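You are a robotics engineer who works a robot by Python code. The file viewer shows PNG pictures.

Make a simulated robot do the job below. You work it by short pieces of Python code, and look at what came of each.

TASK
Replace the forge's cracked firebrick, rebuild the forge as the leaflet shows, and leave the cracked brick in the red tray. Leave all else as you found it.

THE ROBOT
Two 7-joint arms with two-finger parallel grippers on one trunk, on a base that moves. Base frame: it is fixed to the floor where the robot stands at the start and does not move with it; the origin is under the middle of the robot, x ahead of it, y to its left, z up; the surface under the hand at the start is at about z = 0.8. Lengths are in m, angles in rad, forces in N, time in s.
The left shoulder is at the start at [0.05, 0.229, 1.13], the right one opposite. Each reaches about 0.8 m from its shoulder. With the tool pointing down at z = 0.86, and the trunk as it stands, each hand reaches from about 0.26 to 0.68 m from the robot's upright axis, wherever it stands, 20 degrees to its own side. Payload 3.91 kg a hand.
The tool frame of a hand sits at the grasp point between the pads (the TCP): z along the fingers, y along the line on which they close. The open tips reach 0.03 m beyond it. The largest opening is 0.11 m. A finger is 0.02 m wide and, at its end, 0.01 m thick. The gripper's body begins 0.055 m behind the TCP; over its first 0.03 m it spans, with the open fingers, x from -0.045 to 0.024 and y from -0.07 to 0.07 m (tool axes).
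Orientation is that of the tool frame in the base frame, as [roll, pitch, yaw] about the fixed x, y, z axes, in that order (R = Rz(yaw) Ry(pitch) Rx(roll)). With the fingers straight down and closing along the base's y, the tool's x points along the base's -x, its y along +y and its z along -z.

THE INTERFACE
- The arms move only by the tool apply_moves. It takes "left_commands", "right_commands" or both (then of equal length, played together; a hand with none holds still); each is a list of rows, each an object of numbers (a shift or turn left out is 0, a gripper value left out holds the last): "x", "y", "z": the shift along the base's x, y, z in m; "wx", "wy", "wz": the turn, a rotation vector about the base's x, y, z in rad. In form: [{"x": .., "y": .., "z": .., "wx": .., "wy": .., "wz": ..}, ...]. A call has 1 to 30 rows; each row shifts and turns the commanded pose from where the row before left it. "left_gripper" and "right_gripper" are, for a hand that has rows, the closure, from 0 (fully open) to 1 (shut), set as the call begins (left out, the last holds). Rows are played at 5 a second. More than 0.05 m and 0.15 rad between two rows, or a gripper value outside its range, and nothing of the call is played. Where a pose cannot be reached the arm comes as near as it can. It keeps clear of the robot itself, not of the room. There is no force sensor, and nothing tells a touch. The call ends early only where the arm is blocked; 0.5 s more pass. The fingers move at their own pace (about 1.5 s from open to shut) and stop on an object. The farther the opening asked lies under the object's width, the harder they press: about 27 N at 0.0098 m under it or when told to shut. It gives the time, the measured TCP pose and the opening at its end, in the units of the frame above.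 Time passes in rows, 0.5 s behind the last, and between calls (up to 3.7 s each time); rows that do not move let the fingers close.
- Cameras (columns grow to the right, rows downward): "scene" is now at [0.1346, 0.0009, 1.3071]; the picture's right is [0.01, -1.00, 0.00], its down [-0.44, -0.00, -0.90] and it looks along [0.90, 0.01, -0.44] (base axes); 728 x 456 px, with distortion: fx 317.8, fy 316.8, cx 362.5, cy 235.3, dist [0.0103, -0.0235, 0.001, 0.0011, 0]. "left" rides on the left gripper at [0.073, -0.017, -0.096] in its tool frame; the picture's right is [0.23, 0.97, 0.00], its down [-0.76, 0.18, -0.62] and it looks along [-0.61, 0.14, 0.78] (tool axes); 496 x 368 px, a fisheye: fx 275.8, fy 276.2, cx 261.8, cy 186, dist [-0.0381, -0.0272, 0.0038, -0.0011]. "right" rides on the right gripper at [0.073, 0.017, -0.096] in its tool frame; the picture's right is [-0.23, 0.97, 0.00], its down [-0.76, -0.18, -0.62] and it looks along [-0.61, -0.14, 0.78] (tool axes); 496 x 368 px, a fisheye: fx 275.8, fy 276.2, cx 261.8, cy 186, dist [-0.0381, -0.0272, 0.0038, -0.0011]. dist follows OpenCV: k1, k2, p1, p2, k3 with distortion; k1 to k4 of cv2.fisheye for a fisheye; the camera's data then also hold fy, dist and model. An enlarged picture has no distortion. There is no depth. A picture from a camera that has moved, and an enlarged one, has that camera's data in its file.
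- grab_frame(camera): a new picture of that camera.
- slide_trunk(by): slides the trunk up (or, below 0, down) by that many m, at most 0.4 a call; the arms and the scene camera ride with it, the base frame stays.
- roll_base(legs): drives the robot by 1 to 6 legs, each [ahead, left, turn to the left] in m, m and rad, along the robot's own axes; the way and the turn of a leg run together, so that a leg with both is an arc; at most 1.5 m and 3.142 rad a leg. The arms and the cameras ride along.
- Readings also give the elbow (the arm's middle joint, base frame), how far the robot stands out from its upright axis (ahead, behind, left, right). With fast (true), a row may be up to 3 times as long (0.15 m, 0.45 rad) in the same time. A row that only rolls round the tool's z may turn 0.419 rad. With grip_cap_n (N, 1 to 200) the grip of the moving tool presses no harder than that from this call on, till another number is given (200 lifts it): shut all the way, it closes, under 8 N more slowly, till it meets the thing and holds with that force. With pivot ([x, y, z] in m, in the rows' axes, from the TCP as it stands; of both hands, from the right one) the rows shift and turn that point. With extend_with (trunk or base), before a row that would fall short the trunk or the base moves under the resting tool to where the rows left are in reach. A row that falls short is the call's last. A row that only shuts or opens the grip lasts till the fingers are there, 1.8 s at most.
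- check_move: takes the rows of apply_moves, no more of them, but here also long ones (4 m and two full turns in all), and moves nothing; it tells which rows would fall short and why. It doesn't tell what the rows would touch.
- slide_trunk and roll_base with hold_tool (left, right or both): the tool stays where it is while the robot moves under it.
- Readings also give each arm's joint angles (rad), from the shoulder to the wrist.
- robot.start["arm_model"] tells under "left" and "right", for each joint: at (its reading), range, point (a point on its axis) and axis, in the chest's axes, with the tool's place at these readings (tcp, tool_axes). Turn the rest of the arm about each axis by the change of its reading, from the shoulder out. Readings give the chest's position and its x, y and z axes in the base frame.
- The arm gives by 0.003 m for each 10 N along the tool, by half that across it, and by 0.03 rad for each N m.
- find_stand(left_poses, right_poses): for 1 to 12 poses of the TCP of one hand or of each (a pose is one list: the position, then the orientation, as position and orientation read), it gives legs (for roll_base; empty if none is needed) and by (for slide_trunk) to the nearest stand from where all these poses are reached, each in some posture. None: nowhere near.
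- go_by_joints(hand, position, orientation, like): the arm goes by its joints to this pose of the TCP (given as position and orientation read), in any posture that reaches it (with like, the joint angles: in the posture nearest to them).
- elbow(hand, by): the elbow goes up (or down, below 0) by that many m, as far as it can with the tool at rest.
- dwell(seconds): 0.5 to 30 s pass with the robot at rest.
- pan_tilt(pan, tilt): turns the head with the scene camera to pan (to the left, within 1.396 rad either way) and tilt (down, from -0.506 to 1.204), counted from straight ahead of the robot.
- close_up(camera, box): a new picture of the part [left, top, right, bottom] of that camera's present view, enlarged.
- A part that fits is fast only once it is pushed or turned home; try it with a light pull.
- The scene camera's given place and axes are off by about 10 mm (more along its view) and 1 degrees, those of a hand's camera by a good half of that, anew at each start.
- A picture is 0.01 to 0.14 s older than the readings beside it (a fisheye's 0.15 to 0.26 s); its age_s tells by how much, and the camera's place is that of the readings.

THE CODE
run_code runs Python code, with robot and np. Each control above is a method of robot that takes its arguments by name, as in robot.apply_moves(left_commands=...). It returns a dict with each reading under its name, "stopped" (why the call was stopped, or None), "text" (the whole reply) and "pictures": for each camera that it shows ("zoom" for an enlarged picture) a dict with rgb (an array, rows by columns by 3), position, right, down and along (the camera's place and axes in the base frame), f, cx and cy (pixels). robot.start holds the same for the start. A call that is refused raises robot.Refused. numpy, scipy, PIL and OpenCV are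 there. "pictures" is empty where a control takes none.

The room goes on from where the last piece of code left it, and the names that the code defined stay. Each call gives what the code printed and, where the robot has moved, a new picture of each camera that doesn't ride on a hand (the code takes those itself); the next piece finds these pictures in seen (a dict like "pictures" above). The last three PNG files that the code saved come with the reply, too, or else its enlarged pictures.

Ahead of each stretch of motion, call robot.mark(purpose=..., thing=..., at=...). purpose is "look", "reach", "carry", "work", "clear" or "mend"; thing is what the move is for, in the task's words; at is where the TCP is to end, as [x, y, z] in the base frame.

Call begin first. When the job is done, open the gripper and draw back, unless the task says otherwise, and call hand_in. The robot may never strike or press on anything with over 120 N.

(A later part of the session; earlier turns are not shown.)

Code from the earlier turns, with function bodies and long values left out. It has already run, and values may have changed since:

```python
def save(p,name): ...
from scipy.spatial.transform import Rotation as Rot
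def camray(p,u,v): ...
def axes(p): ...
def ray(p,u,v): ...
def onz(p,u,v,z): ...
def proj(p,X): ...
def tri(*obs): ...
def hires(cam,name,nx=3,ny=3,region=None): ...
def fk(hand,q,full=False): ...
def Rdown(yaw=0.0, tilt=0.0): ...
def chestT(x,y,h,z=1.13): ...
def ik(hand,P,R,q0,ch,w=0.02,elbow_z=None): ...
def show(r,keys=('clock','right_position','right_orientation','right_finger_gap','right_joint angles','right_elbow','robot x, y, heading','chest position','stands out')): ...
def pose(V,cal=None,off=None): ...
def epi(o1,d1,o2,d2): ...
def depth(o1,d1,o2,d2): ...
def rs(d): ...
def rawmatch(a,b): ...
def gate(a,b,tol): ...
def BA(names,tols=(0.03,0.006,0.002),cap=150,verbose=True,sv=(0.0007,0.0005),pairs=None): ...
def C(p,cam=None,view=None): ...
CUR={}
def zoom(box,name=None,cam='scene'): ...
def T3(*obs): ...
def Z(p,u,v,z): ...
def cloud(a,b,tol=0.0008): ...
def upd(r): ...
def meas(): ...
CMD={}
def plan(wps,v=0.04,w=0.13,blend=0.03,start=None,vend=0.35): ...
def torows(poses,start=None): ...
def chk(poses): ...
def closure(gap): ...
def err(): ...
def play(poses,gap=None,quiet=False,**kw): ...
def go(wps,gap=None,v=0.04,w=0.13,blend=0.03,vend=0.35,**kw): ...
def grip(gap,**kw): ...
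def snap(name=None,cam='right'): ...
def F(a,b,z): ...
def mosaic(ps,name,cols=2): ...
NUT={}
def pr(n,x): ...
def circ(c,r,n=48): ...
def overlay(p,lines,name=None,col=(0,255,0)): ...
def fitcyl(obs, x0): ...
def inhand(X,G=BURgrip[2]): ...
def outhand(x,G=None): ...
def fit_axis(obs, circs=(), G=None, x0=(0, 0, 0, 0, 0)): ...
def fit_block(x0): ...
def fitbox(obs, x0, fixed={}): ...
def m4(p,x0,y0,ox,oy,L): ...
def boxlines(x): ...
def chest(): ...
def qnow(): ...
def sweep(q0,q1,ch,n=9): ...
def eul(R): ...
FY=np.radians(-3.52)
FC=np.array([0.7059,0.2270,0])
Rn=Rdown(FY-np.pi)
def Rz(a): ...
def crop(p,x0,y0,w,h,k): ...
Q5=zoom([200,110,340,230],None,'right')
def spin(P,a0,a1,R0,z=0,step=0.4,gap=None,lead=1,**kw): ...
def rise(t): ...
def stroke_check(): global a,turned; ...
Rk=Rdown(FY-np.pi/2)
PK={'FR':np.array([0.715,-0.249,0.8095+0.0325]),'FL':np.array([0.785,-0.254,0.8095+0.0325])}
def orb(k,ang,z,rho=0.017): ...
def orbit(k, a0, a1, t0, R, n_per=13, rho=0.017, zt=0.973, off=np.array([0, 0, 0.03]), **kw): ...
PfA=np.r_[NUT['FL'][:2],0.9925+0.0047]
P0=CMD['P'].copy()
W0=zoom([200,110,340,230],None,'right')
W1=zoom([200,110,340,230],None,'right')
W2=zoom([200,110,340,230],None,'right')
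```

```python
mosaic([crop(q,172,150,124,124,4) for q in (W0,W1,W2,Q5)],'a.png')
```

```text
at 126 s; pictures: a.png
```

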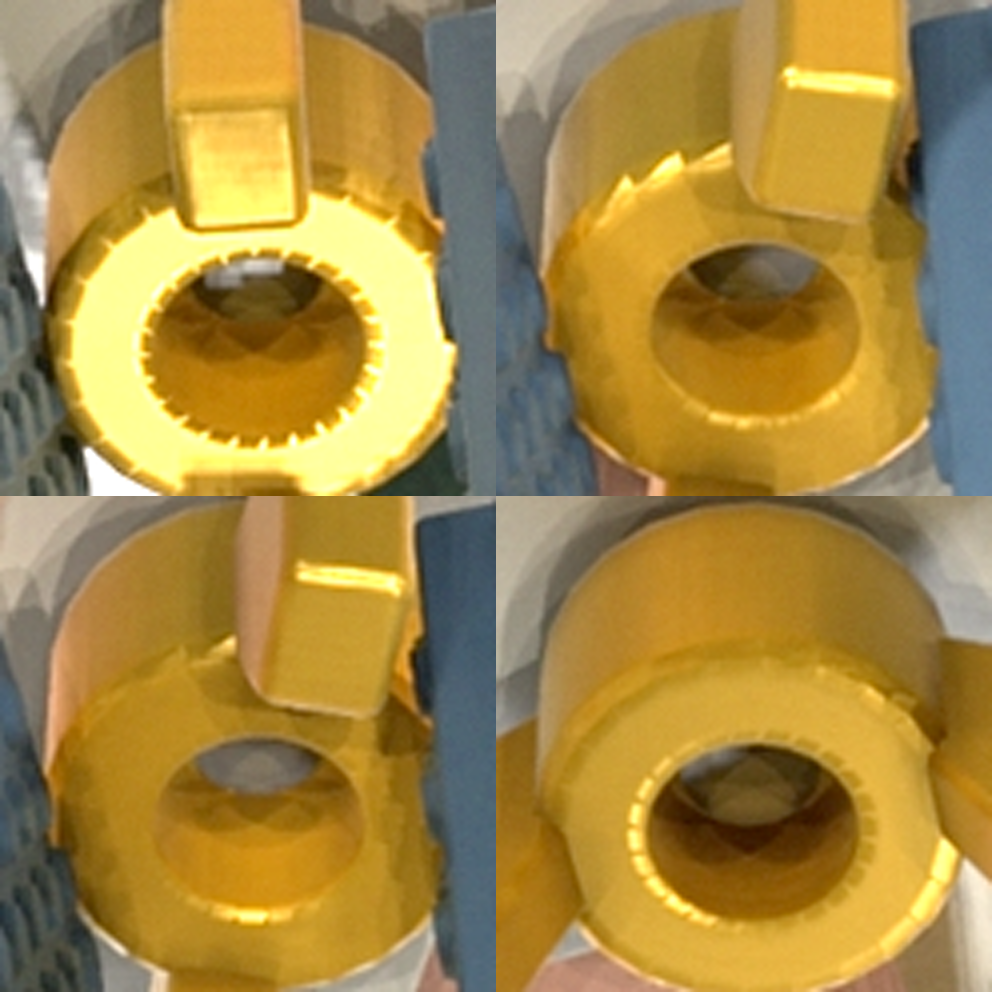

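```python
w1=Z(W2,252,186,0.984);w2=Z(W2,221,337,0.984);dv=w1-w2
wang=np.arctan2(dv[1],dv[0])-FY;rel=(wang-3.75+np.pi/2)%np.pi-np.pi/2;print('wings rel. to hand',np.degrees(rel),np.linalg.norm(dv))
spin(PfA,3.75,4.8,Rn,0.0042,lead=0);a=4.8;turned=(2.27+1.05/2/np.pi)*2*np.pi
PnA=np.r_[NUT['FL'][:2]+[-0.0005,-0.0003],0.9925]
def stroke(back,fwd,check=False,sgn=1):
    global a,turned
    z=rise(turned)
    play([(PnA+[0,0,z],Rz(a)@Rn)],gap=0.05,quiet=True)
    a0=a-back
    spin(PnA,a,a0,Rn,z,lead=0,quiet=True);a=a0
    play([(PnA+[0,0,z],Rz(a)@Rn)]*3,gap=0.0)
    spin(PnA,a,a+fwd,Rn,z+(0.0042 if check else 0.0005*sgn),lead=0);a+=fwd;turned+=fwd
    q=zoom([200,110,340,230],None,'right');print(turned/2/np.pi,a)
    mosaic([q,crop(q,172,150,124,124,4)],'a.png');return q
q=stroke(1.5*np.pi-rel,1.5*np.pi-rel)
```

```text
wings rel. to hand -21.696956386125137 0.029717254406309502
t=127.4 P=[0.5864, 0.2864, 0.9987] gap=0.0157 dP=[-1.1 -3.  -2.7] dR=[-11.   0.   2.] q=[1.525, 0.227, -1.775, 1.843, -1.667, 1.389, -2.812] el=[0.6718, 0.012, 1.2476] zc=1.2665
t=132.1 P=[0.5871, 0.2875, 0.9942] gap=0.0366 dP=[ 0.1 -1.6 -1.3] dR=[-3.  2. -3.] q=[1.265, 0.253, -1.524, 1.843, -1.862, 1.621, 2.234] el=[0.6571, -0.0044, 1.1767] zc=1.2664
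t=135.4 P=[0.5863, 0.2864, 0.9963] gap=0.0366 dP=[-0.7 -2.7  0.3] dR=[-6.  3.  4.] q=[1.518, 0.23, -1.778, 1.841, -1.676, 1.379, -2.815] el=[0.6705, 0.0085, 1.2486] zc=1.2664
3.247382013541282 4.8
at 135 s; pictures: scene, a.png
```

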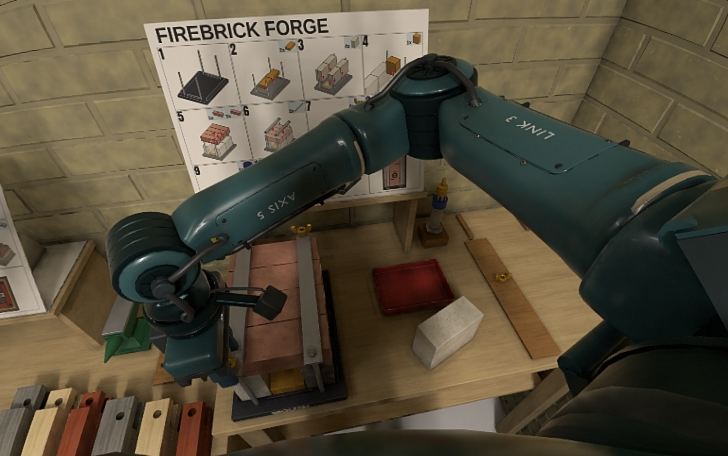

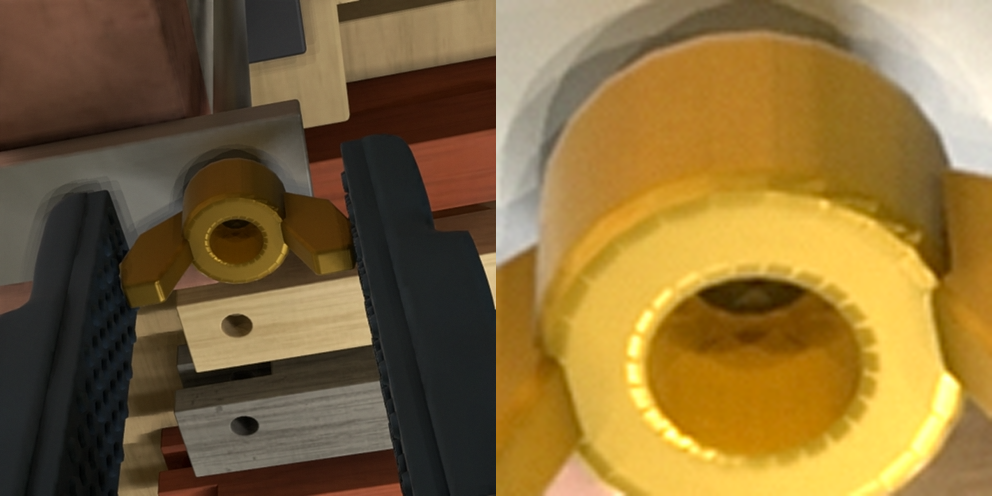

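```python
PnA=PnA+[-0.0005,-0.0008,0]
q=stroke(np.pi,np.pi)
q=stroke(1.5*np.pi,3.3,check=True)
```

```text
t=139.3 P=[0.5854, 0.2872, 0.9958] gap=0.0369 dP=[-1.1 -1.1 -0.8] dR=[-1.  2. -1.] q=[1.398, 0.251, -1.658, 1.847, -1.765, 1.491, 0.316] el=[0.67, -0.0007, 1.2162] zc=1.2669
t=141.5 P=[0.5858, 0.2884, 0.9958] gap=0.0369 dP=[-0.7  0.1 -1.3] dR=[ 1. -3. -0.] q=[1.522, 0.23, -1.784, 1.848, -1.682, 1.37, -2.801] el=[0.6706, 0.0046, 1.2491] zc=1.2669
3.747382013541282 4.8
t=146.3 P=[0.588, 0.2891, 0.9962] gap=0.0169 dP=[ 1.5  0.8 -1. ] dR=[ 3.  1. -6.] q=[1.318, 0.257, -1.566, 1.848, -1.822, 1.58, 1.871] el=[0.6658, -0.0018, 1.1896] zc=1.2647
t=148.8 P=[0.5874, 0.2881, 1.0005] gap=0.0169 dP=[ 0.9 -0.2 -0.9] dR=[2. 1. 2.] q=[1.496, 0.241, -1.733, 1.852, -1.693, 1.417, -1.401] el=[0.6684, 0.0048, 1.2388] zc=1.2649
4.272593325744537 3.38761101961531
at 149 s; pictures: scene, a.png
```

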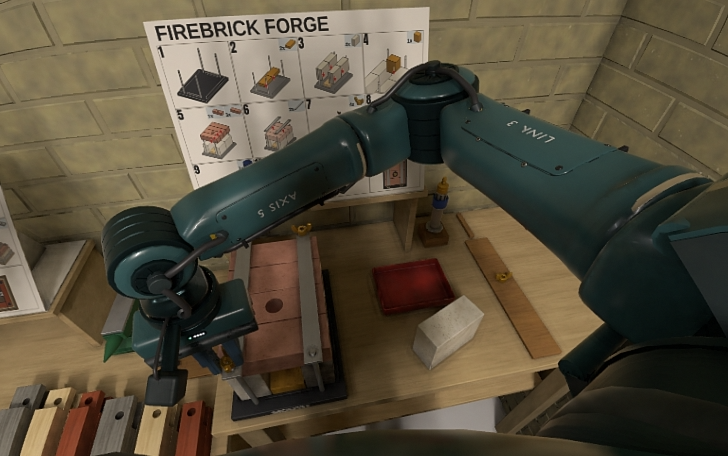

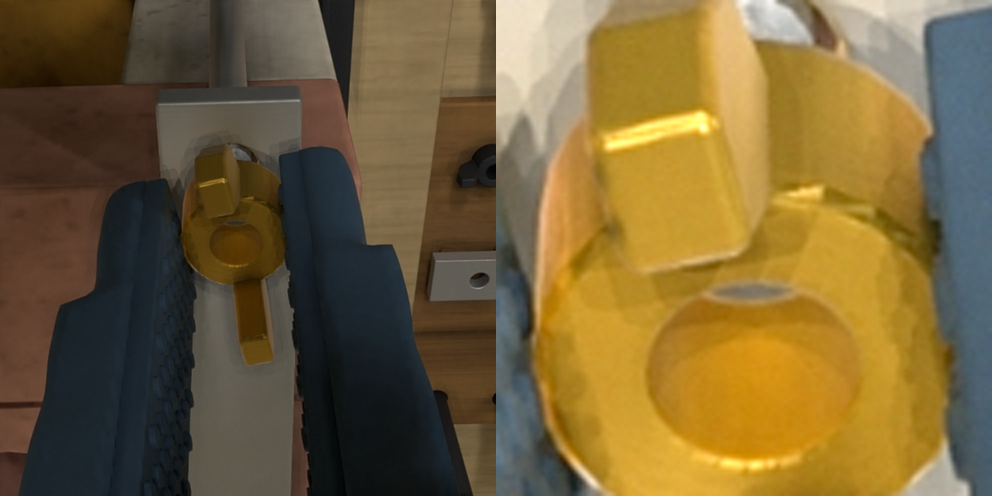

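```python
PK['FL']=np.array([0.785,-0.254,0.8425])
robot.mark(purpose='carry',thing='near left wing nut to the board',at=list(PK['FL']))
Rc_=CMD['R'].copy()
ps=plan([(PnA+[0,0,0.035],Rc_),([0.72,0.03,1.0],Rdown(-0.7)),(PK['FL']+[-0.01,0.02,0.075],Rk),(PK['FL']+[0,0,0.012],Rk)],blend=[0.015,0.07,0.03,0],vend=0.3)
ps+=[(PK['FL']+[0,0,z],Rk) for z in(0.005,0.0015,0)]
if 'short' not in chk(ps):
    play(ps)
    zoom([200,110,340,230],'a.png','right');X1=zoom([215,325,335,385],'b.png');X2=zoom([222,215,332,275],'c.png')
```

```text
22 rows: every row is in reach
t=153.3 P=[0.7846, -0.254, 0.8438] gap=0.0169 dP=[-0.4  0.   1.3] dR=[ 5.  0. -3.] q=[1.127, 1.257, -1.808, 1.176, -1.426, 0.911, -1.319] el=[0.5458, -0.2794, 1.2122] zc=1.2669
at 153 s; pictures: scene, a.png, b.png, c.png
```

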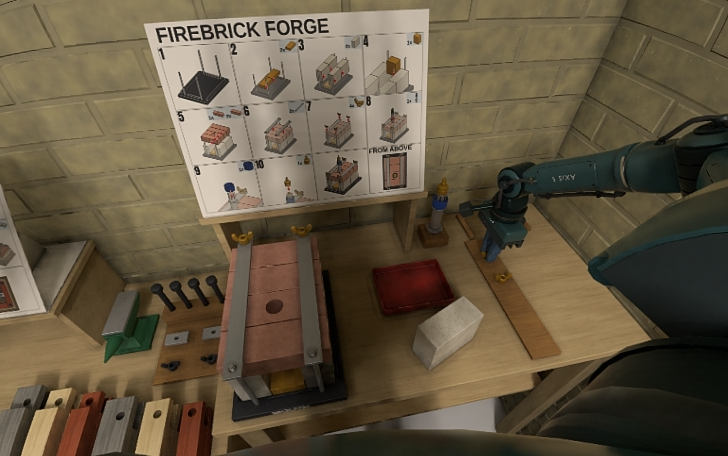

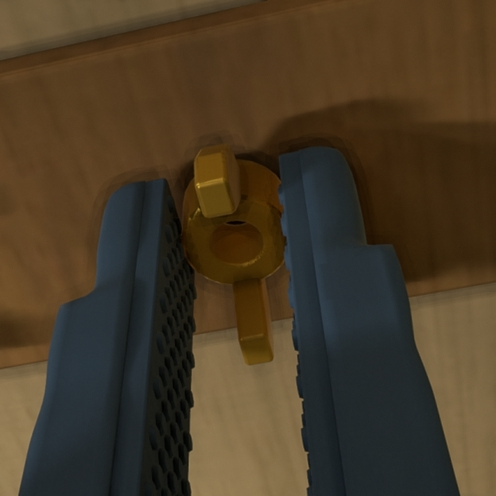

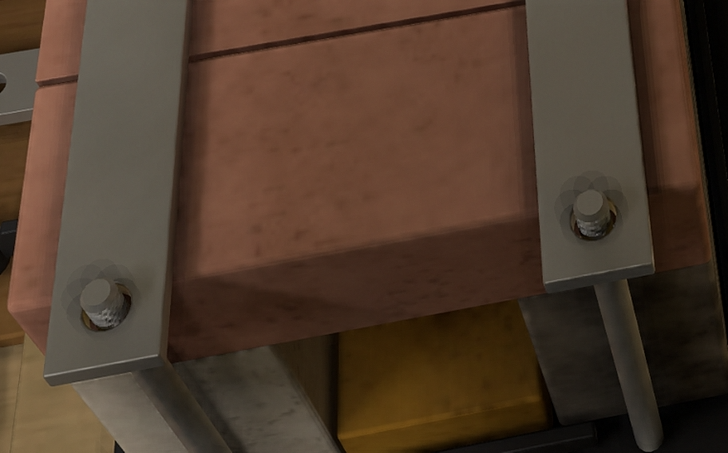

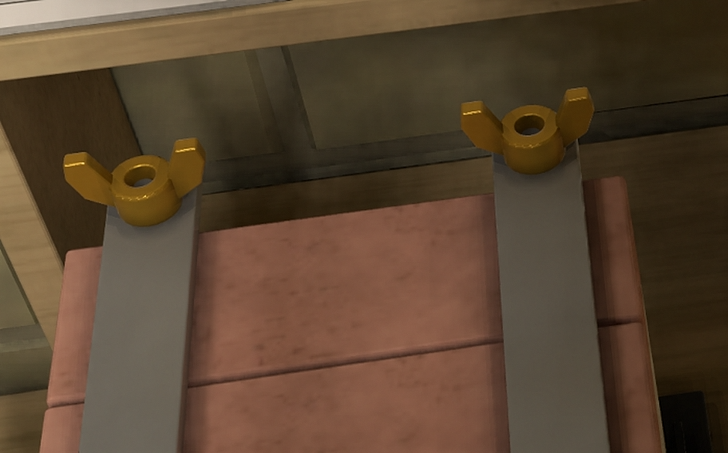

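```python
def toF(X):
    d=np.array(X)-FC;return np.array([d[0]*np.cos(FY)+d[1]*np.sin(FY),-d[0]*np.sin(FY)+d[1]*np.cos(FY),d[2]])
for n,p,u,v,z in[('Rbar hole',X1,594,217,0.959),('Lbar hole',X1,106,308,0.959),('Rbar end L',X1,544,282,.959),('Rbar end R',X1,653,264,.959),('Lbar end L',X1,45,375,.959),('Lbar end R',X1,160,357,.959),('roof FR',X1,702,186,.953),('roof FL',X1,8,305,.953),('roof BR',X2,628,176,.953),('roof BL',X2,66,250,.953),('j34',X2,340,364,.953),('j12',X1,350,32,.953),('BL',X2,140,176,.971),('BR',X2,529,123,.971)]: print(n,toF(Z(p,u,v,z)))
for z in(0.964,0.966,0.968): print('rod top',z,toF(Z(X1,590,203,z)),toF(Z(X1,96,293,z)))
TH=np.radians(35)
def leanpose(k,psi,dz=0,back=0):
    R=Rdown(FY-np.pi+psi,-TH);return np.r_[NUT[k][:2],0.977+dz]-(0.022+back)*R[:,2],R
def leafclear(P,R,gap=0.05):
    pts=[[x,y,z] for x in(-0.024,0.024) for y in(-0.07,0.07) for z in(-0.055,-0.11)]+[[x,y*(gap/2+0.012),z] for x in(-.01,.01) for y in(-1,1) for z in np.linspace(-0.05,0.03,9)]+[[0.073+x,0.017+y,-0.105+z] for x in(-.03,.03) for y in(-.025,.025) for z in(-.03,.02)]
    X=np.array(pts)@R.T+P
    lim=np.where(X[:,2]>0.985,np.maximum(0.861,0.864+0.335*(X[:,2]-1.013))+0.063*(X[:,1]-0.274),9)
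    return round(float((lim-X[:,0]).min()),4)
for psi in(-0.8,0,0.7,0.8,0.9): print(psi,leafclear(*leanpose('BR',psi)),leafclear(*leanpose('BL',psi)))
```

```text
Rbar hole [-0.1216 -0.0548  0.959 ]
Lbar hole [-0.1218  0.0546  0.959 ]
Rbar end L [-0.1347 -0.0424  0.959 ]
Rbar end R [-0.1353 -0.0671  0.959 ]
Lbar end L [-0.1344  0.0663  0.959 ]
Lbar end R [-0.1352  0.0419  0.959 ]
roof FR [-0.1161 -0.0803  0.953 ]
roof FL [-0.1139  0.0785  0.953 ]
roof BR [ 0.1138 -0.0812  0.953 ]
roof BL [0.115  0.0785 0.953 ]
j34 [0.0572 0.0017 0.953 ]
j12 [-0.0584  0.0023  0.953 ]
BL [0.1222 0.0539 0.971 ]
BR [ 0.1228 -0.0552  0.971 ]
rod top 0.964 [-0.1205 -0.0545  0.964 ] [-0.1203  0.0555  0.964 ]
rod top 0.966 [-0.1215 -0.0547  0.966 ] [-0.1213  0.0548  0.966 ]
rod top 0.968 [-0.1225 -0.0548  0.968 ] [-0.1222  0.0541  0.968 ]
-0.8 0.0023 0.0025
0 0.0284 0.0286
0.7 0.0049 0.0051
0.8 0.0023 0.0024
0.9 -0.0001 0.0001
at 153 s; pictures: none, as the robot has not moved
```

```python
robot.mark(purpose='clear',thing='near left wing nut',at=list(PK['FL']+[0,0,0.05]))
PK['FL']=PK['FL']+[0,0,0.0005]
play([(PK['FL'],Rk)],gap=0.05)
Pq,Rq=leanpose('BR',0);Pp,_=leanpose('BR',0,back=0.03)
robot.mark(purpose='reach',thing='rear right wing nut',at=list(Pq))
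ps=plan([(PK['FL']+[-0.005,0.005,0.06],Rk),([0.735,-0.02,1.0],Rdown(FY-2.5,-0.3)),(Pp+[-0.025,-0.02,0.025],Rq),(Pp,Rq)],blend=[0.025,0.06,0.02,0])
print([leafclear(*p) for p in ps])
if 'short' not in chk(ps):
    play(ps)
    Y1=zoom([190,70,350,230],'a.png','right')
    overlay(Y1,[circ(NUT['BR'],0.0045),circ(NUT['BR'],0.0088)],'a.png')
```

```text
t=154.3 P=[0.7846, -0.2539, 0.8435] gap=0.05 dP=[-0.4  0.1  0.5] dR=[ 2. -1. -0.] q=[1.127, 1.257, -1.808, 1.178, -1.428, 0.909, -1.319] el=[0.5458, -0.2794, 1.2122] zc=1.2668
[0.0023, -0.0226, -0.0073, -0.0081, 0.0011, 0.015, 0.0294, 0.0395, 0.0497, 0.059, 0.0655, 0.0633, 0.062, 0.0633, 0.0614, 0.0441, 0.0342]
17 rows: every row is in reach
t=158.2 P=[0.795, 0.1673, 1.0176] gap=0.05 dP=[ 0.5  0.9 -2. ] dR=[-0.  4.  4.] q=[1.41, 0.649, -1.663, 1.874, -2.361, 1.475, 1.677] el=[0.6614, -0.1192, 1.2197] zc=1.2649
at 158 s; pictures: scene, a.png
```

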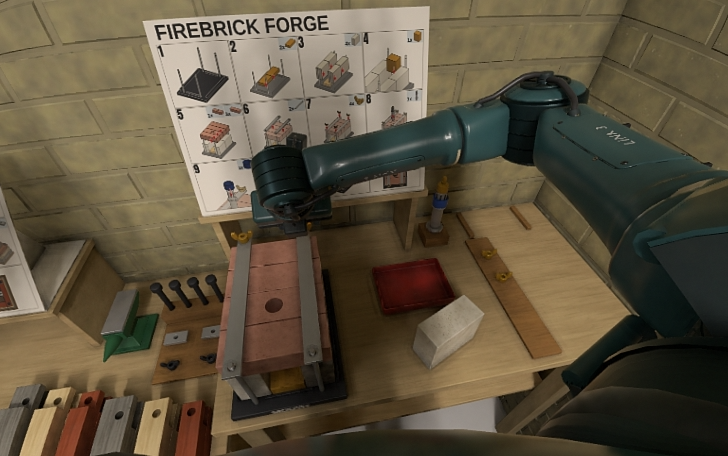

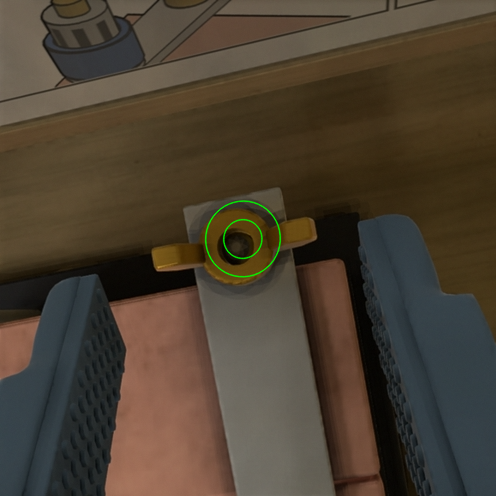

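```python
NUT['BR']=NUT['BR']+[-0.0008,0.0005,0]
def leanturn(k,p0,p1,dz=0,step=0.12):
    n=int(np.ceil(abs(p1-p0)/step));return [leanpose(k,p0+(p1-p0)*i/n,dz) for i in range(1,n+1)]
go([leanpose('BR',0)],v=0.015)
play([leanpose('BR',0)]*2,gap=0.0)
robot.mark(purpose='work',thing='slacken rear right wing nut',at=list(leanpose('BR',0.76)[0]))
play(leanturn('BR',0,0.76))
Y2=zoom([190,70,350,230],'a.png','right');zoom([270,200,350,260],'b.png')
```

```text
t=159.2 P=[0.8113, 0.1657, 0.993] gap=0.05 dP=[ 0.4 -0.2 -2. ] dR=[-0.  2.  4.] q=[1.36, 0.632, -1.686, 1.784, -2.412, 1.396, 1.66] el=[0.6589, -0.1208, 1.2111] zc=1.2708
t=160.2 P=[0.8106, 0.1645, 0.9945] gap=0.0367 dP=[-0.3 -1.4 -0.5] dR=[-1.  2.  2.] q=[1.358, 0.634, -1.686, 1.785, -2.416, 1.396, 1.663] el=[0.6601, -0.1205, 1.2125] zc=1.2708
t=162.0 P=[0.8138, 0.1571, 0.9944] gap=0.0367 dP=[-0.   0.1 -0.6] dR=[-3.  1. -6.] q=[1.417, 0.866, -1.766, 1.829, -2.21, 0.833, 0.836] el=[0.6323, -0.1836, 1.2332] zc=1.2717
at 162 s; pictures: scene, a.png, b.png
```

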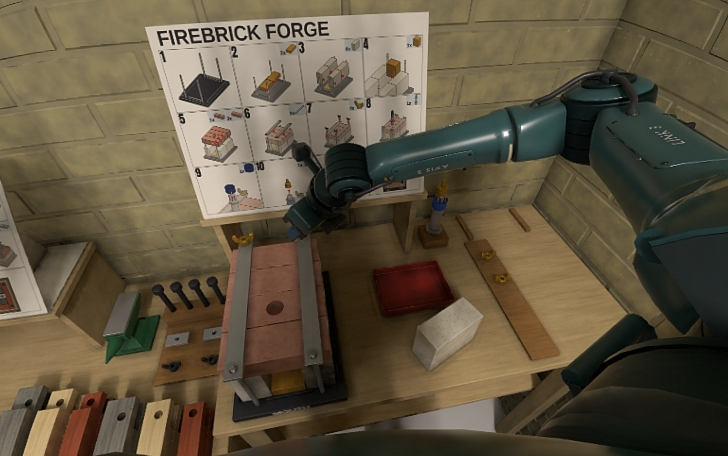

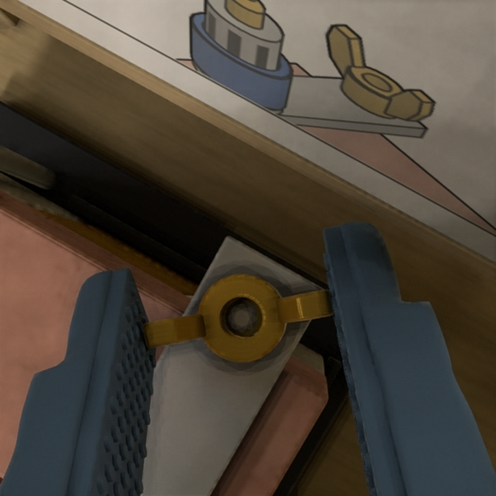

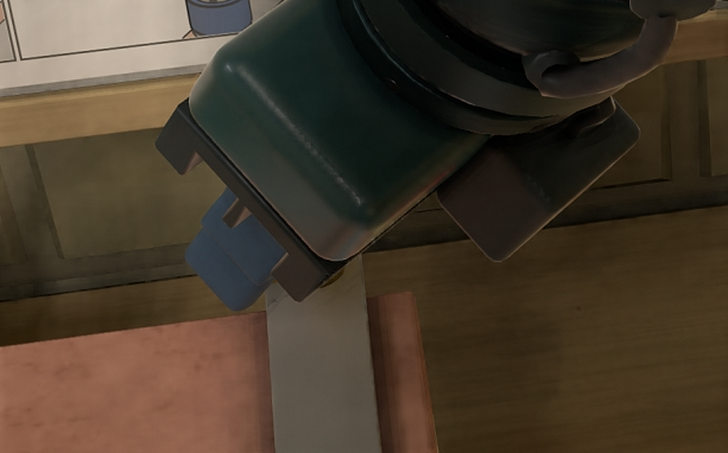

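```python
robot.mark(purpose='clear',thing='rear right wing nut',at=list(leanpose('BR',0.76,back=0.035)[0]))
play([leanpose('BR',0.76)],gap=0.044)
def barpose(side,phi=0,beta=0,dz=0,da=0,db=0,R0=None):
    b=0.055*side;P=F(-0.129+da,b-0.0003+db,0.980+dz);R=Rn if R0 is None else R0
    piv=F(0.1145,b,0.9535);Ry=Rot.from_rotvec(beta*np.array([-np.sin(FY),np.cos(FY),0])).as_matrix()
    P=piv+Ry@(P-piv);R=Ry@R
    ax=NUT['BL' if side>0 else 'BR'];Q=Rz(-side*phi)
    return ax+Q@(P-ax),Q@R
print(barpose(-1,0,0.08)[0],barpose(-1,0.5,0)[0])
Pb0,_=barpose(-1)
robot.mark(purpose='reach',thing='right bar',at=list(Pb0))
ps=plan([leanpose('BR',0.76,back=0.035),([0.70,0.15,1.05],Rdown(FY-np.pi+0.3,-0.3)),(Pb0+[0,0,0.05],Rn),(Pb0,Rn)],blend=[0.02,0.05,0.025,0],vend=0.2)
assert min(leafclear(*p,gap=0.044) for p in ps)>0.003
if 'short' not in chk(ps):
    play(ps)
    play([(Pb0,Rn)]*2,gap=0.0)
    Y3=zoom([190,70,350,230],None,'right')
    robot.mark(purpose='work',thing='lift right bar off its front rod',at=list(barpose(-1,0,0.084)[0]))
    play([barpose(-1,0,b) for b in(0.008,0.016)])
    Y4=zoom([190,70,350,230],None,'right');mosaic([Y3,Y4],'a.png')
```

```text
t=162.9 P=[0.815, 0.1577, 0.9942] gap=0.0438 dP=[ 1.2  0.7 -0.8] dR=[ 4. -1. -3.] q=[1.415, 0.869, -1.763, 1.829, -2.211, 0.826, 0.834] el=[0.6364, -0.1865, 1.2341] zc=1.2718
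[0.5766 0.1795 0.9994] [0.5973 0.0582 0.98  ]
12 rows: every row is in reach
t=165.7 P=[0.5736, 0.1791, 0.9801] gap=0.0438 dP=[-0.1 -0.6  0.1] dR=[-0.  3. -3.] q=[1.354, 0.588, -1.731, 2.185, -1.88, 1.449, 1.995] el=[0.6615, -0.102, 1.2122] zc=1.2722
t=166.7 P=[0.5731, 0.1787, 0.9782] gap=0.0246 dP=[-0.6 -1.  -1.8] dR=[-0.  5. -3.] q=[1.354, 0.59, -1.73, 2.183, -1.88, 1.449, 1.99] el=[0.6597, -0.1072, 1.2106] zc=1.2722
t=167.5 P=[0.5743, 0.1791, 0.9825] gap=0.0245 dP=[ 0.1 -0.6 -1.4] dR=[ 2.  3. -1.] q=[1.358, 0.597, -1.719, 2.182, -1.852, 1.449, 1.976] el=[0.6625, -0.1114, 1.2147] zc=1.2722
at 168 s; pictures: scene, a.png
```

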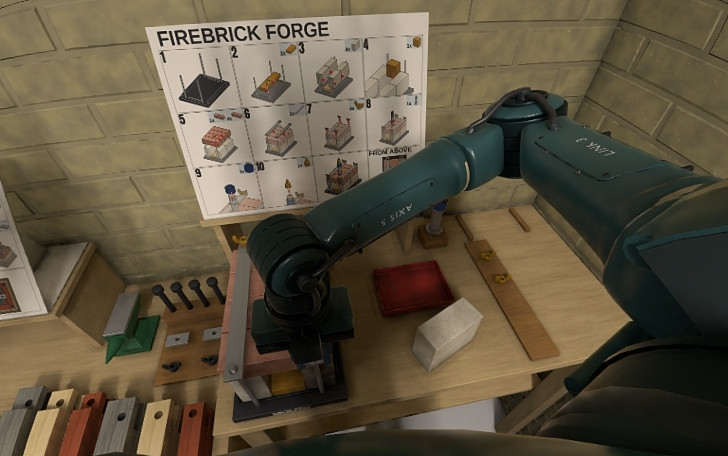

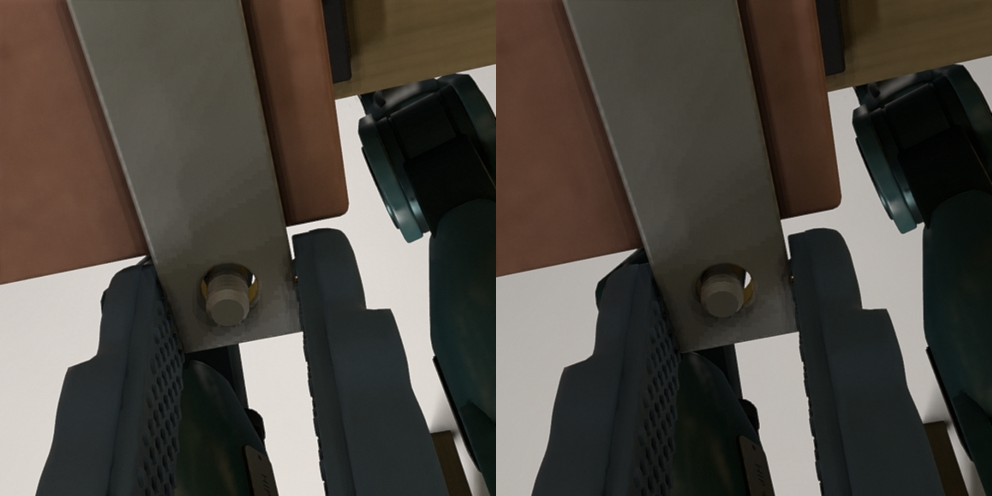

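```python
play([barpose(-1,0,b) for b in(0.03,0.045)])
if err()[0][2]>-3: play([barpose(-1,0,b) for b in(0.06,0.075,0.086)])
Y5=zoom([190,70,350,230],'a.png','right');zoom([270,215,350,275],'b.png')
```

```text
t=168.4 P=[0.5755, 0.1795, 0.9899] gap=0.0245 dP=[ 0.3 -0.1 -1. ] dR=[ 2.  2. -3.] q=[1.384, 0.604, -1.716, 2.173, -1.798, 1.436, 1.957] el=[0.6624, -0.1078, 1.2183] zc=1.2719
t=169.3 P=[0.5778, 0.1809, 0.9992] gap=0.0245 dP=[ 0.9  1.4 -1.6] dR=[ 2.  1. -1.] q=[1.395, 0.618, -1.686, 2.159, -1.73, 1.442, 1.916] el=[0.663, -0.1113, 1.2249] zc=1.2719
at 169 s; pictures: scene, a.png, b.png
```

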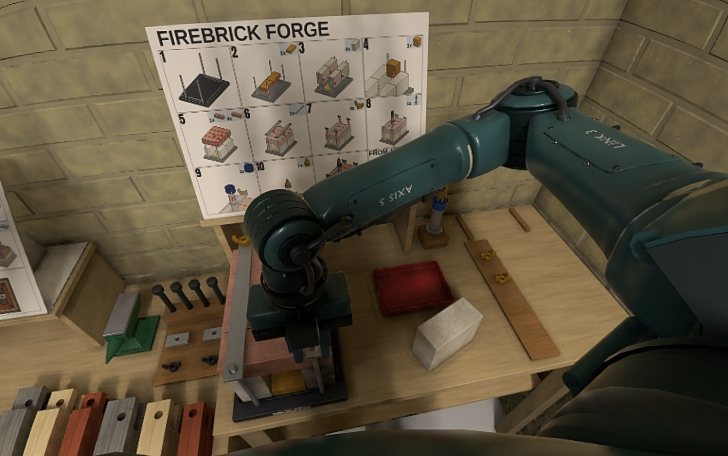

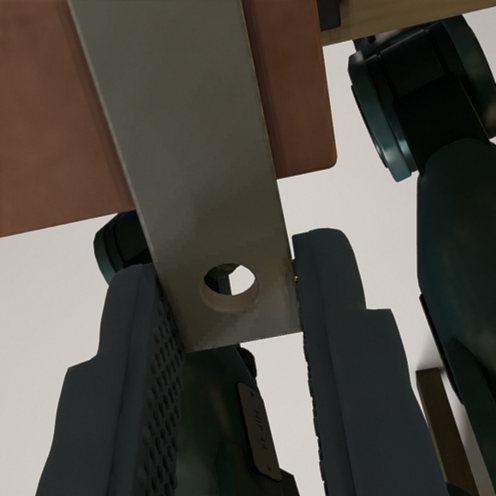

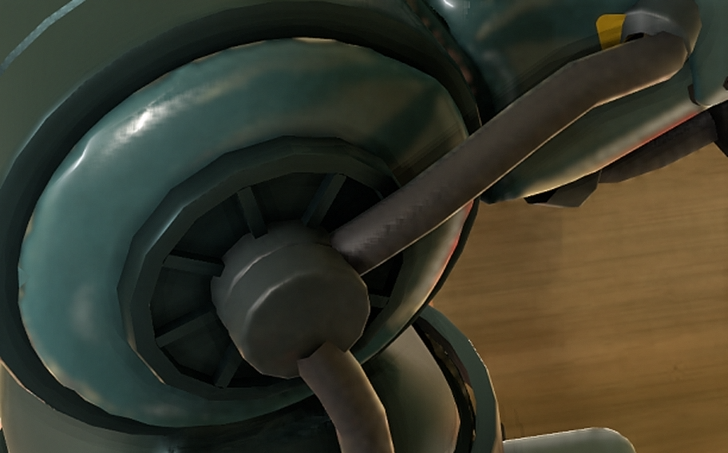

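```python
SW=[(0.025,0.086),(0.07,0.086),(0.125,0.084),(0.18,0.06),(0.245,0.035),(0.32,0.02),(0.39,0.012),(0.45,0.007),(0.49,0.003),(0.5,0.0)]
robot.mark(purpose='work',thing='swing right bar aside',at=list(barpose(-1,0.5,0)[0]))
ps=[barpose(-1,f,b) for f,b in SW]
if 'short' not in chk(ps):
    play(ps)
    snap('a.png');zoom([222,215,362,385],'b.png')
```

```text
10 rows: every row is in reach
t=171.8 P=[0.5965, 0.0577, 0.9786] gap=0.0245 dP=[-0.8 -0.5 -1.4] dR=[0. 0. 5.] q=[1.389, 1.059, -1.801, 2.358, -1.915, 1.365, 1.201] el=[0.5983, -0.2346, 1.2377] zc=1.2719
at 172 s; pictures: scene, a.png, b.png
```

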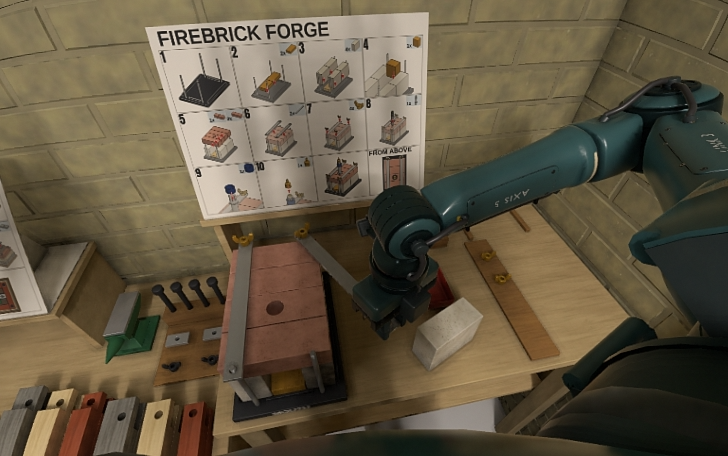

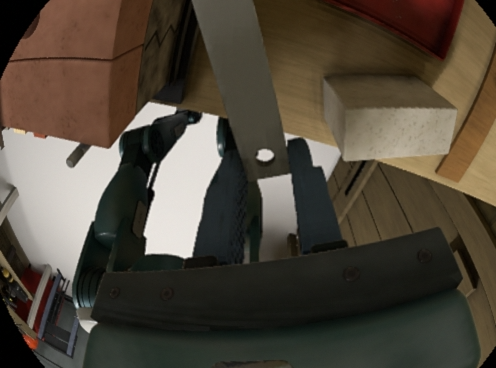

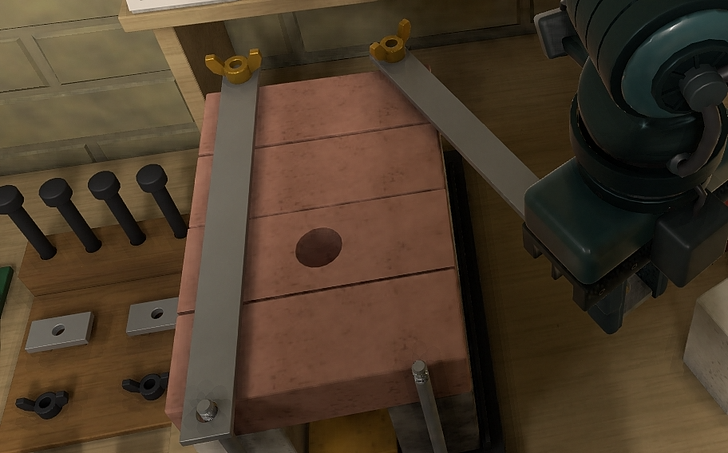

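```python
robot.mark(purpose='clear',thing='right bar',at=list(barpose(-1,0.5,0,dz=0.035)[0]))
play([barpose(-1,0.5,0)],gap=0.05)
Y6=zoom([190,70,350,230],'b.png','right')
NUT['BL']=NUT['BL']+[-0.0005,0,0]
Pq,Rq=leanpose('BL',0);Pp,_=leanpose('BL',0,back=0.03)
robot.mark(purpose='reach',thing='rear left wing nut',at=list(Pq))
ps=plan([barpose(-1,0.5,0,dz=0.055),(Pp+[-0.04,-0.03,0.025],Rq),(Pp,Rq)],blend=[0.025,0.03,0])
assert min(leafclear(*p) for p in ps)>0.003
if 'short' not in chk(ps):
    play(ps)
    Y1=zoom([190,70,350,230],None,'right')
    overlay(Y1,[circ(NUT['BL'],0.0045),circ(NUT['BL'],0.0088)],'a.png')
```

```text
t=172.5 P=[0.5979, 0.0581, 0.9785] gap=0.0493 dP=[ 0.6 -0.1 -1.5] dR=[-0. -1. -3.] q=[1.389, 1.061, -1.799, 2.356, -1.913, 1.365, 1.206] el=[0.5995, -0.2347, 1.2346] zc=1.2719
11 rows: every row is in reach
t=175.1 P=[0.802, 0.2762, 1.0185] gap=0.0493 dP=[ 1.2 -0.  -1.1] dR=[-1. -1. -2.] q=[1.487, 0.283, -1.758, 1.536, -2.262, 1.436, 1.745] el=[0.6692, -0.0079, 1.2404] zc=1.2683
at 175 s; pictures: scene, b.png, a.png
```

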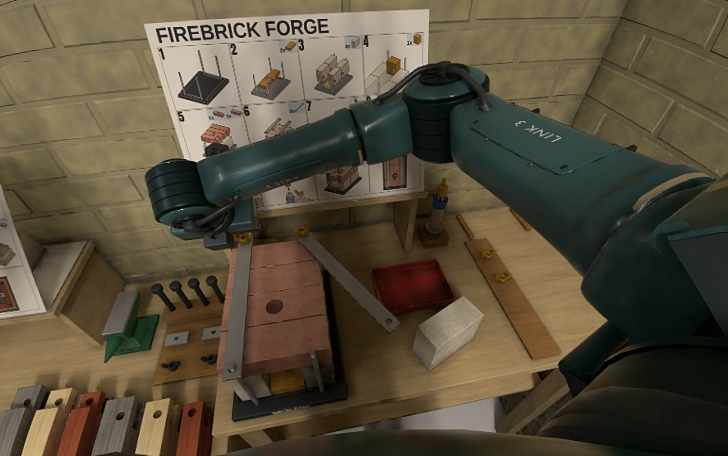

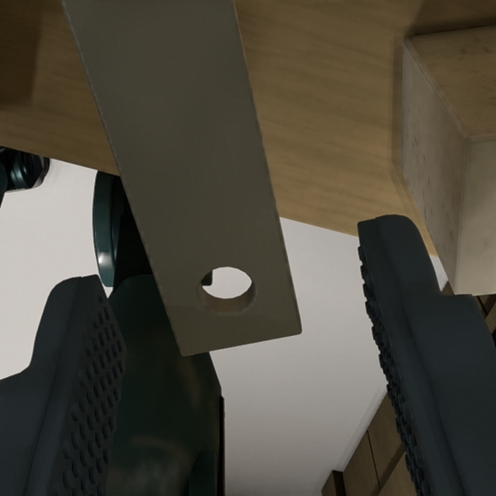

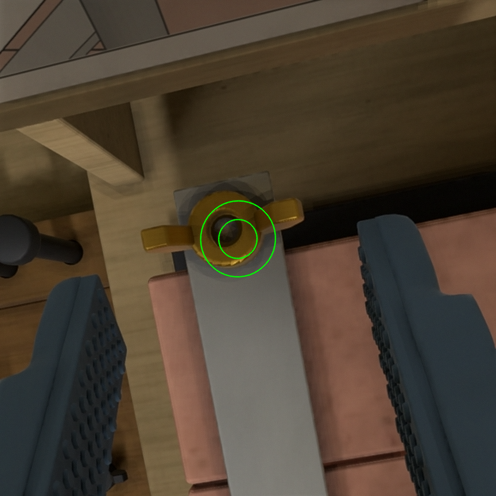

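```python
Y1b=zoom([190,70,350,230],None,'right');print(Y1['age_s'],Y1b['age_s'],Y1['position'],Y1b['position'])
overlay(Y1b,[circ(NUT['BL'],0.0045),circ(NUT['BL'],0.0088)],'a.png')
print(Z(Y1b,227,230,0.971),NUT['BL'])
X3=zoom([222,215,332,275]);overlay(X3,[circ(NUT[k],r) for k in('BL','BR') for r in(0.0045,0.0088)],'b.png')
```

```text
0.241 0.241 [0.8053 0.2597 1.1396] [0.8053 0.2597 1.1396]
[0.8331 0.2763 0.971 ] [0.8305 0.2744 0.971 ]
at 175 s; pictures: a.png, b.png
```

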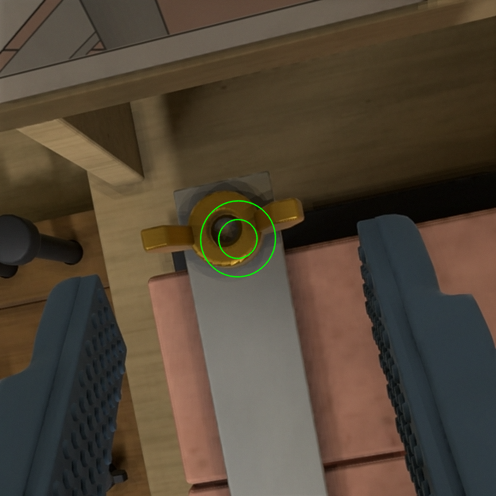

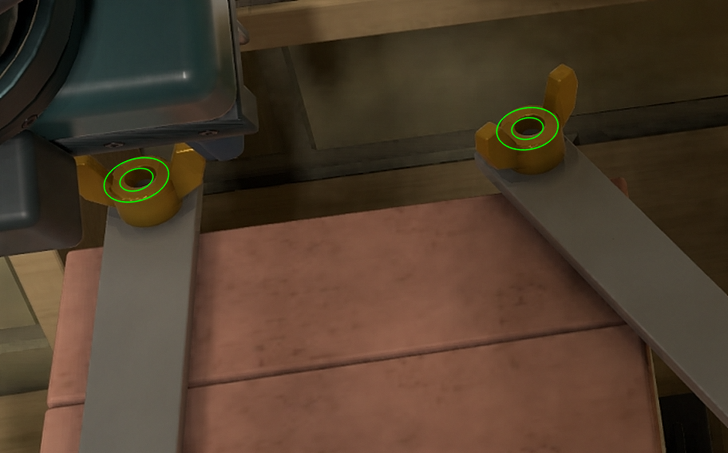

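```python
NUT['BL']=NUT['BL']+[0.0005,0.0002,0]
go([leanpose('BL',0)],v=0.015)
play([leanpose('BL',0)]*2,gap=0.0)
robot.mark(purpose='work',thing='slacken rear left wing nut',at=list(leanpose('BL',0.88)[0]))
print(leafclear(*leanpose('BL',0.88),gap=0.043))
ps=leanturn('BL',0,0.88)
if 'short' not in chk(ps): play(ps)
Y2=zoom([190,70,350,230],'a.png','right')
```

```text
t=176.1 P=[0.8183, 0.2756, 0.9933] gap=0.0493 dP=[-0.2  0.2 -1.7] dR=[-1. -1. -1.] q=[1.445, 0.271, -1.777, 1.454, -2.295, 1.368, 1.716] el=[0.672, -0.0045, 1.2263] zc=1.2683
t=177.1 P=[0.8179, 0.2743, 0.994] gap=0.0368 dP=[-0.6 -1.1 -1. ] dR=[-3. -1. -4.] q=[1.445, 0.274, -1.777, 1.456, -2.295, 1.37, 1.717] el=[0.672, -0.0078, 1.2261] zc=1.2683
0.0033
8 rows: every row is in reach
t=179.1 P=[0.8212, 0.2649, 0.994] gap=0.0368 dP=[-1.2 -0.5 -1. ] dR=[-0. -0. -5.] q=[1.484, 0.538, -1.843, 1.576, -2.096, 0.768, 0.794] el=[0.6682, -0.0899, 1.2438] zc=1.2738
at 179 s; pictures: scene, a.png
```

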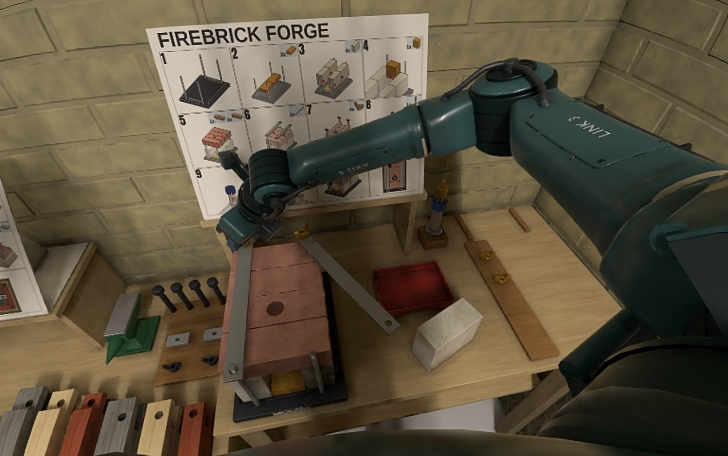

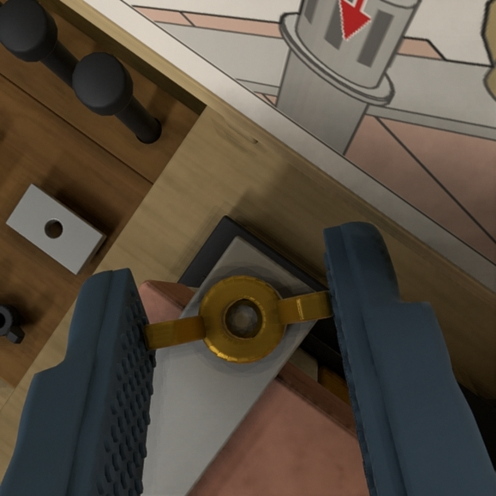

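```python
robot.mark(purpose='clear',thing='rear left wing nut',at=list(leanpose('BL',0.88,back=0.035)[0]))
play([leanpose('BL',0.88)],gap=0.043)
Pb0,_=barpose(1,db=-0.0004)
robot.mark(purpose='reach',thing='left bar',at=list(Pb0))
ps=plan([leanpose('BL',0.88,back=0.035),([0.70,0.26,1.05],Rdown(FY-np.pi+0.3,-0.3)),(Pb0+[0,0,0.05],Rn),(Pb0,Rn)],blend=[0.02,0.05,0.025,0],vend=0.2)
assert min(leafclear(*p,gap=0.043) for p in ps)>0.003
SWL=[(0.025,0.086),(0.07,0.086),(0.125,0.084),(0.18,0.058),(0.245,0.033),(0.31,0.018),(0.37,0.009),(0.41,0.003),(0.42,0.0)]
lift=[barpose(1,0,b,db=-0.0004) for b in(0.012,0.032,0.055,0.075,0.086)];sw=[barpose(1,f,b,db=-0.0004) for f,b in SWL]
if 'short' not in chk(ps+lift+sw):
    play(ps)
    play([(Pb0,Rn)]*2,gap=0.0)
    robot.mark(purpose='work',thing='lift left bar off its rod and swing it aside',at=list(sw[-1][0]))
    play(lift)
    Y5=zoom([190,70,350,230],'a.png','right')
    if err()[0][2]>-3.2:
        play(sw);snap('b.png')
```

```text
t=179.6 P=[0.8213, 0.266, 0.9952] gap=0.0419 dP=[-1.1  0.6  0.2] dR=[1. 3. 2.] q=[1.485, 0.538, -1.841, 1.576, -2.087, 0.766, 0.785] el=[0.6668, -0.0873, 1.2462] zc=1.2739
Traceback (most recent call last):
  File "code79", line 7, in <module>
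    assert min(leafclear(*p,gap=0.043) for p in ps)>0.003
           ^^^^^^^^^^^^^^^^^^^^^^^^^^^^^^^^^^^^^^^^^^^^^^
AssertionError
at 180 s; pictures: scene
```

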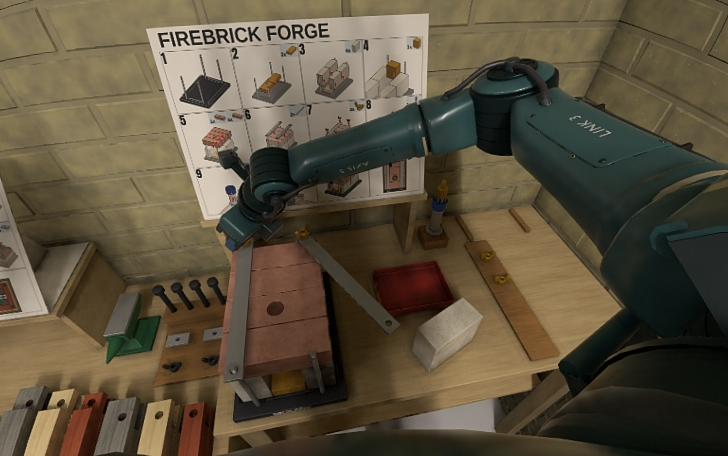

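```python
print([leafclear(*p,gap=0.042) for p in ps][:4])
Pw,Rw=leanpose('BL',0.88,back=0.03);Pw=Pw+0.012*np.array([-np.cos(0.82),-np.sin(0.82),0])
ps=plan([(Pw,Rw),([0.70,0.26,1.05],Rdown(FY-np.pi+0.3,-0.3)),(Pb0+[0,0,0.05],Rn),(Pb0,Rn)],blend=[0.02,0.05,0.025,0],vend=0.2)
print([leafclear(*p,gap=0.042) for p in ps][:4])
assert min(leafclear(*p,gap=0.042) for p in ps)>0.003
SWL=[(0.025,0.086),(0.07,0.086),(0.125,0.084),(0.18,0.058),(0.245,0.033),(0.31,0.018),(0.37,0.009),(0.41,0.003),(0.42,0.0)]
lift=[barpose(1,0,b,db=-0.0004) for b in(0.012,0.032,0.055,0.075,0.086)];sw=[barpose(1,f,b,db=-0.0004) for f,b in SWL]
if 'short' not in chk(ps+lift+sw):
    play(ps)
    play([(Pb0,Rn)]*2,gap=0.0)
    robot.mark(purpose='work',thing='lift left bar off its rod and swing it aside',at=list(sw[-1][0]))
    play(lift)
    Y5=zoom([190,70,350,230],'a.png','right')
    if err()[0][2]>-3.2:
        play(sw);snap('b.png')
```

```text
[0.0024, 0.0214, 0.0448, 0.0682]
[0.0045, 0.0244, 0.0467, 0.0694]
27 rows: every row is in reach
t=182.6 P=[0.5803, 0.2898, 0.9788] gap=0.0426 dP=[-0.2  0.7 -1.2] dR=[-5. -2. -4.] q=[1.429, 0.223, -1.765, 1.833, -1.763, 1.395, 2.007] el=[0.6712, 0.0052, 1.2242] zc=1.2736
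t=183.6 P=[0.5803, 0.2898, 0.9788] gap=0.0248 dP=[-0.2  0.7 -1.2] dR=[-5. -2. -4.] q=[1.429, 0.223, -1.765, 1.833, -1.765, 1.393, 2.007] el=[0.6712, 0.0052, 1.2242] zc=1.2736
t=185.1 P=[0.5834, 0.2895, 1.0] gap=0.0247 dP=[-0.2  0.6 -0.8] dR=[-0.  6. -3.] q=[1.442, 0.257, -1.702, 1.81, -1.646, 1.412, 1.925] el=[0.6714, -0.0014, 1.2331] zc=1.2736
t=187.4 P=[0.6077, 0.3901, 0.9795] gap=0.0247 dP=[-0.5  0.1 -0.5] dR=[-3.  3. -8.] q=[1.403, -0.072, -1.709, 1.356, -1.707, 1.415, 2.236] el=[0.6413, 0.097, 1.2211] zc=1.2736
at 187 s; pictures: scene, a.png, b.png
```

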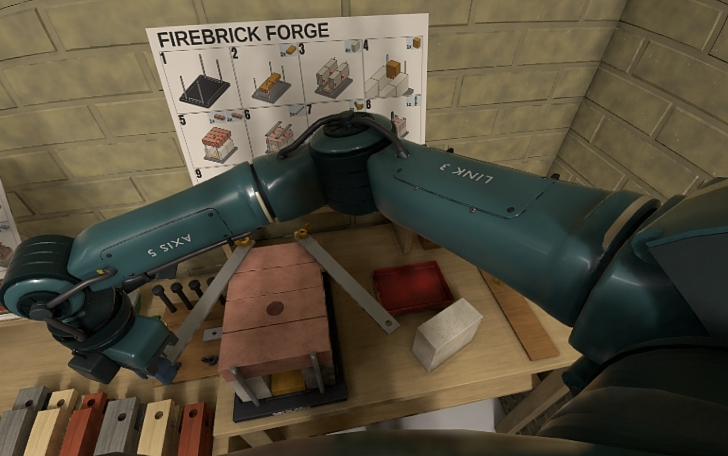

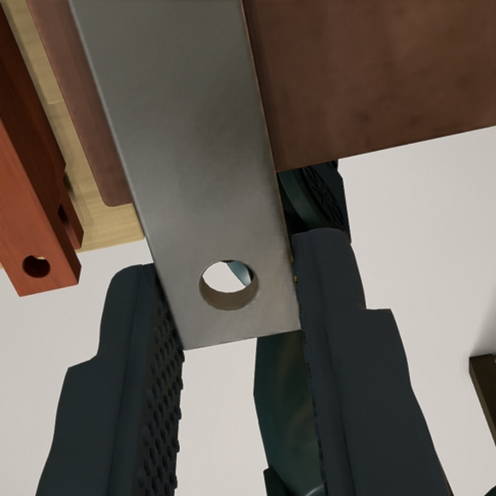

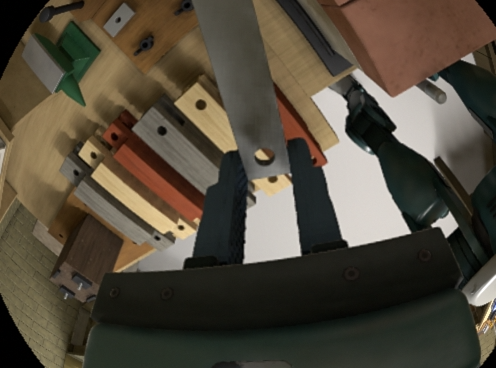

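```python
robot.mark(purpose='clear',thing='left bar',at=list(barpose(1,0.42,0,dz=0.04,db=-0.0004)[0]))
play([barpose(1,0.42,0,db=-0.0004)],gap=0.045)
P2=F(-0.0285,-0.0452,0.965)
robot.mark(purpose='reach',thing='holed roof brick',at=list(P2))
ps=plan([barpose(1,0.42,0,dz=0.06,db=-0.0004),(P2+[0,0.01,0.075],Rn),(P2+[0,0,0.04],Rn)],blend=[0.03,0.03,0],vend=0.15)
play(ps,gap=0.0805)
r=upd(robot.dwell(seconds=0.5));print(err())
V=hires('right','R5',4,2,(60,0,496,220));CUR['right']='R5'
Y7=zoom([110,60,400,260],'a.png','right');Y8=zoom([150,100,240,190],'b.png','right')
```

```text
t=187.9 P=[0.6077, 0.3902, 0.9796] gap=0.0447 dP=[-0.5  0.2 -0.4] dR=[-2. -0. -8.] q=[1.403, -0.072, -1.709, 1.356, -1.709, 1.415, 2.238] el=[0.6413, 0.097, 1.2211] zc=1.2736
t=190.3 P=[0.6734, 0.1824, 1.0049] gap=0.0806 dP=[-1.3 -1.2 -0.1] dR=[ 1. -3. -4.] q=[1.494, 0.623, -1.719, 1.913, -1.702, 1.408, 1.672] el=[0.6646, -0.1122, 1.2458] zc=1.2692
(array([-1.2786, -0.9351,  0.    ]), array([ 0.0907, -5.0157, -3.5634]))
at 191 s; pictures: scene, a.png, b.png
```

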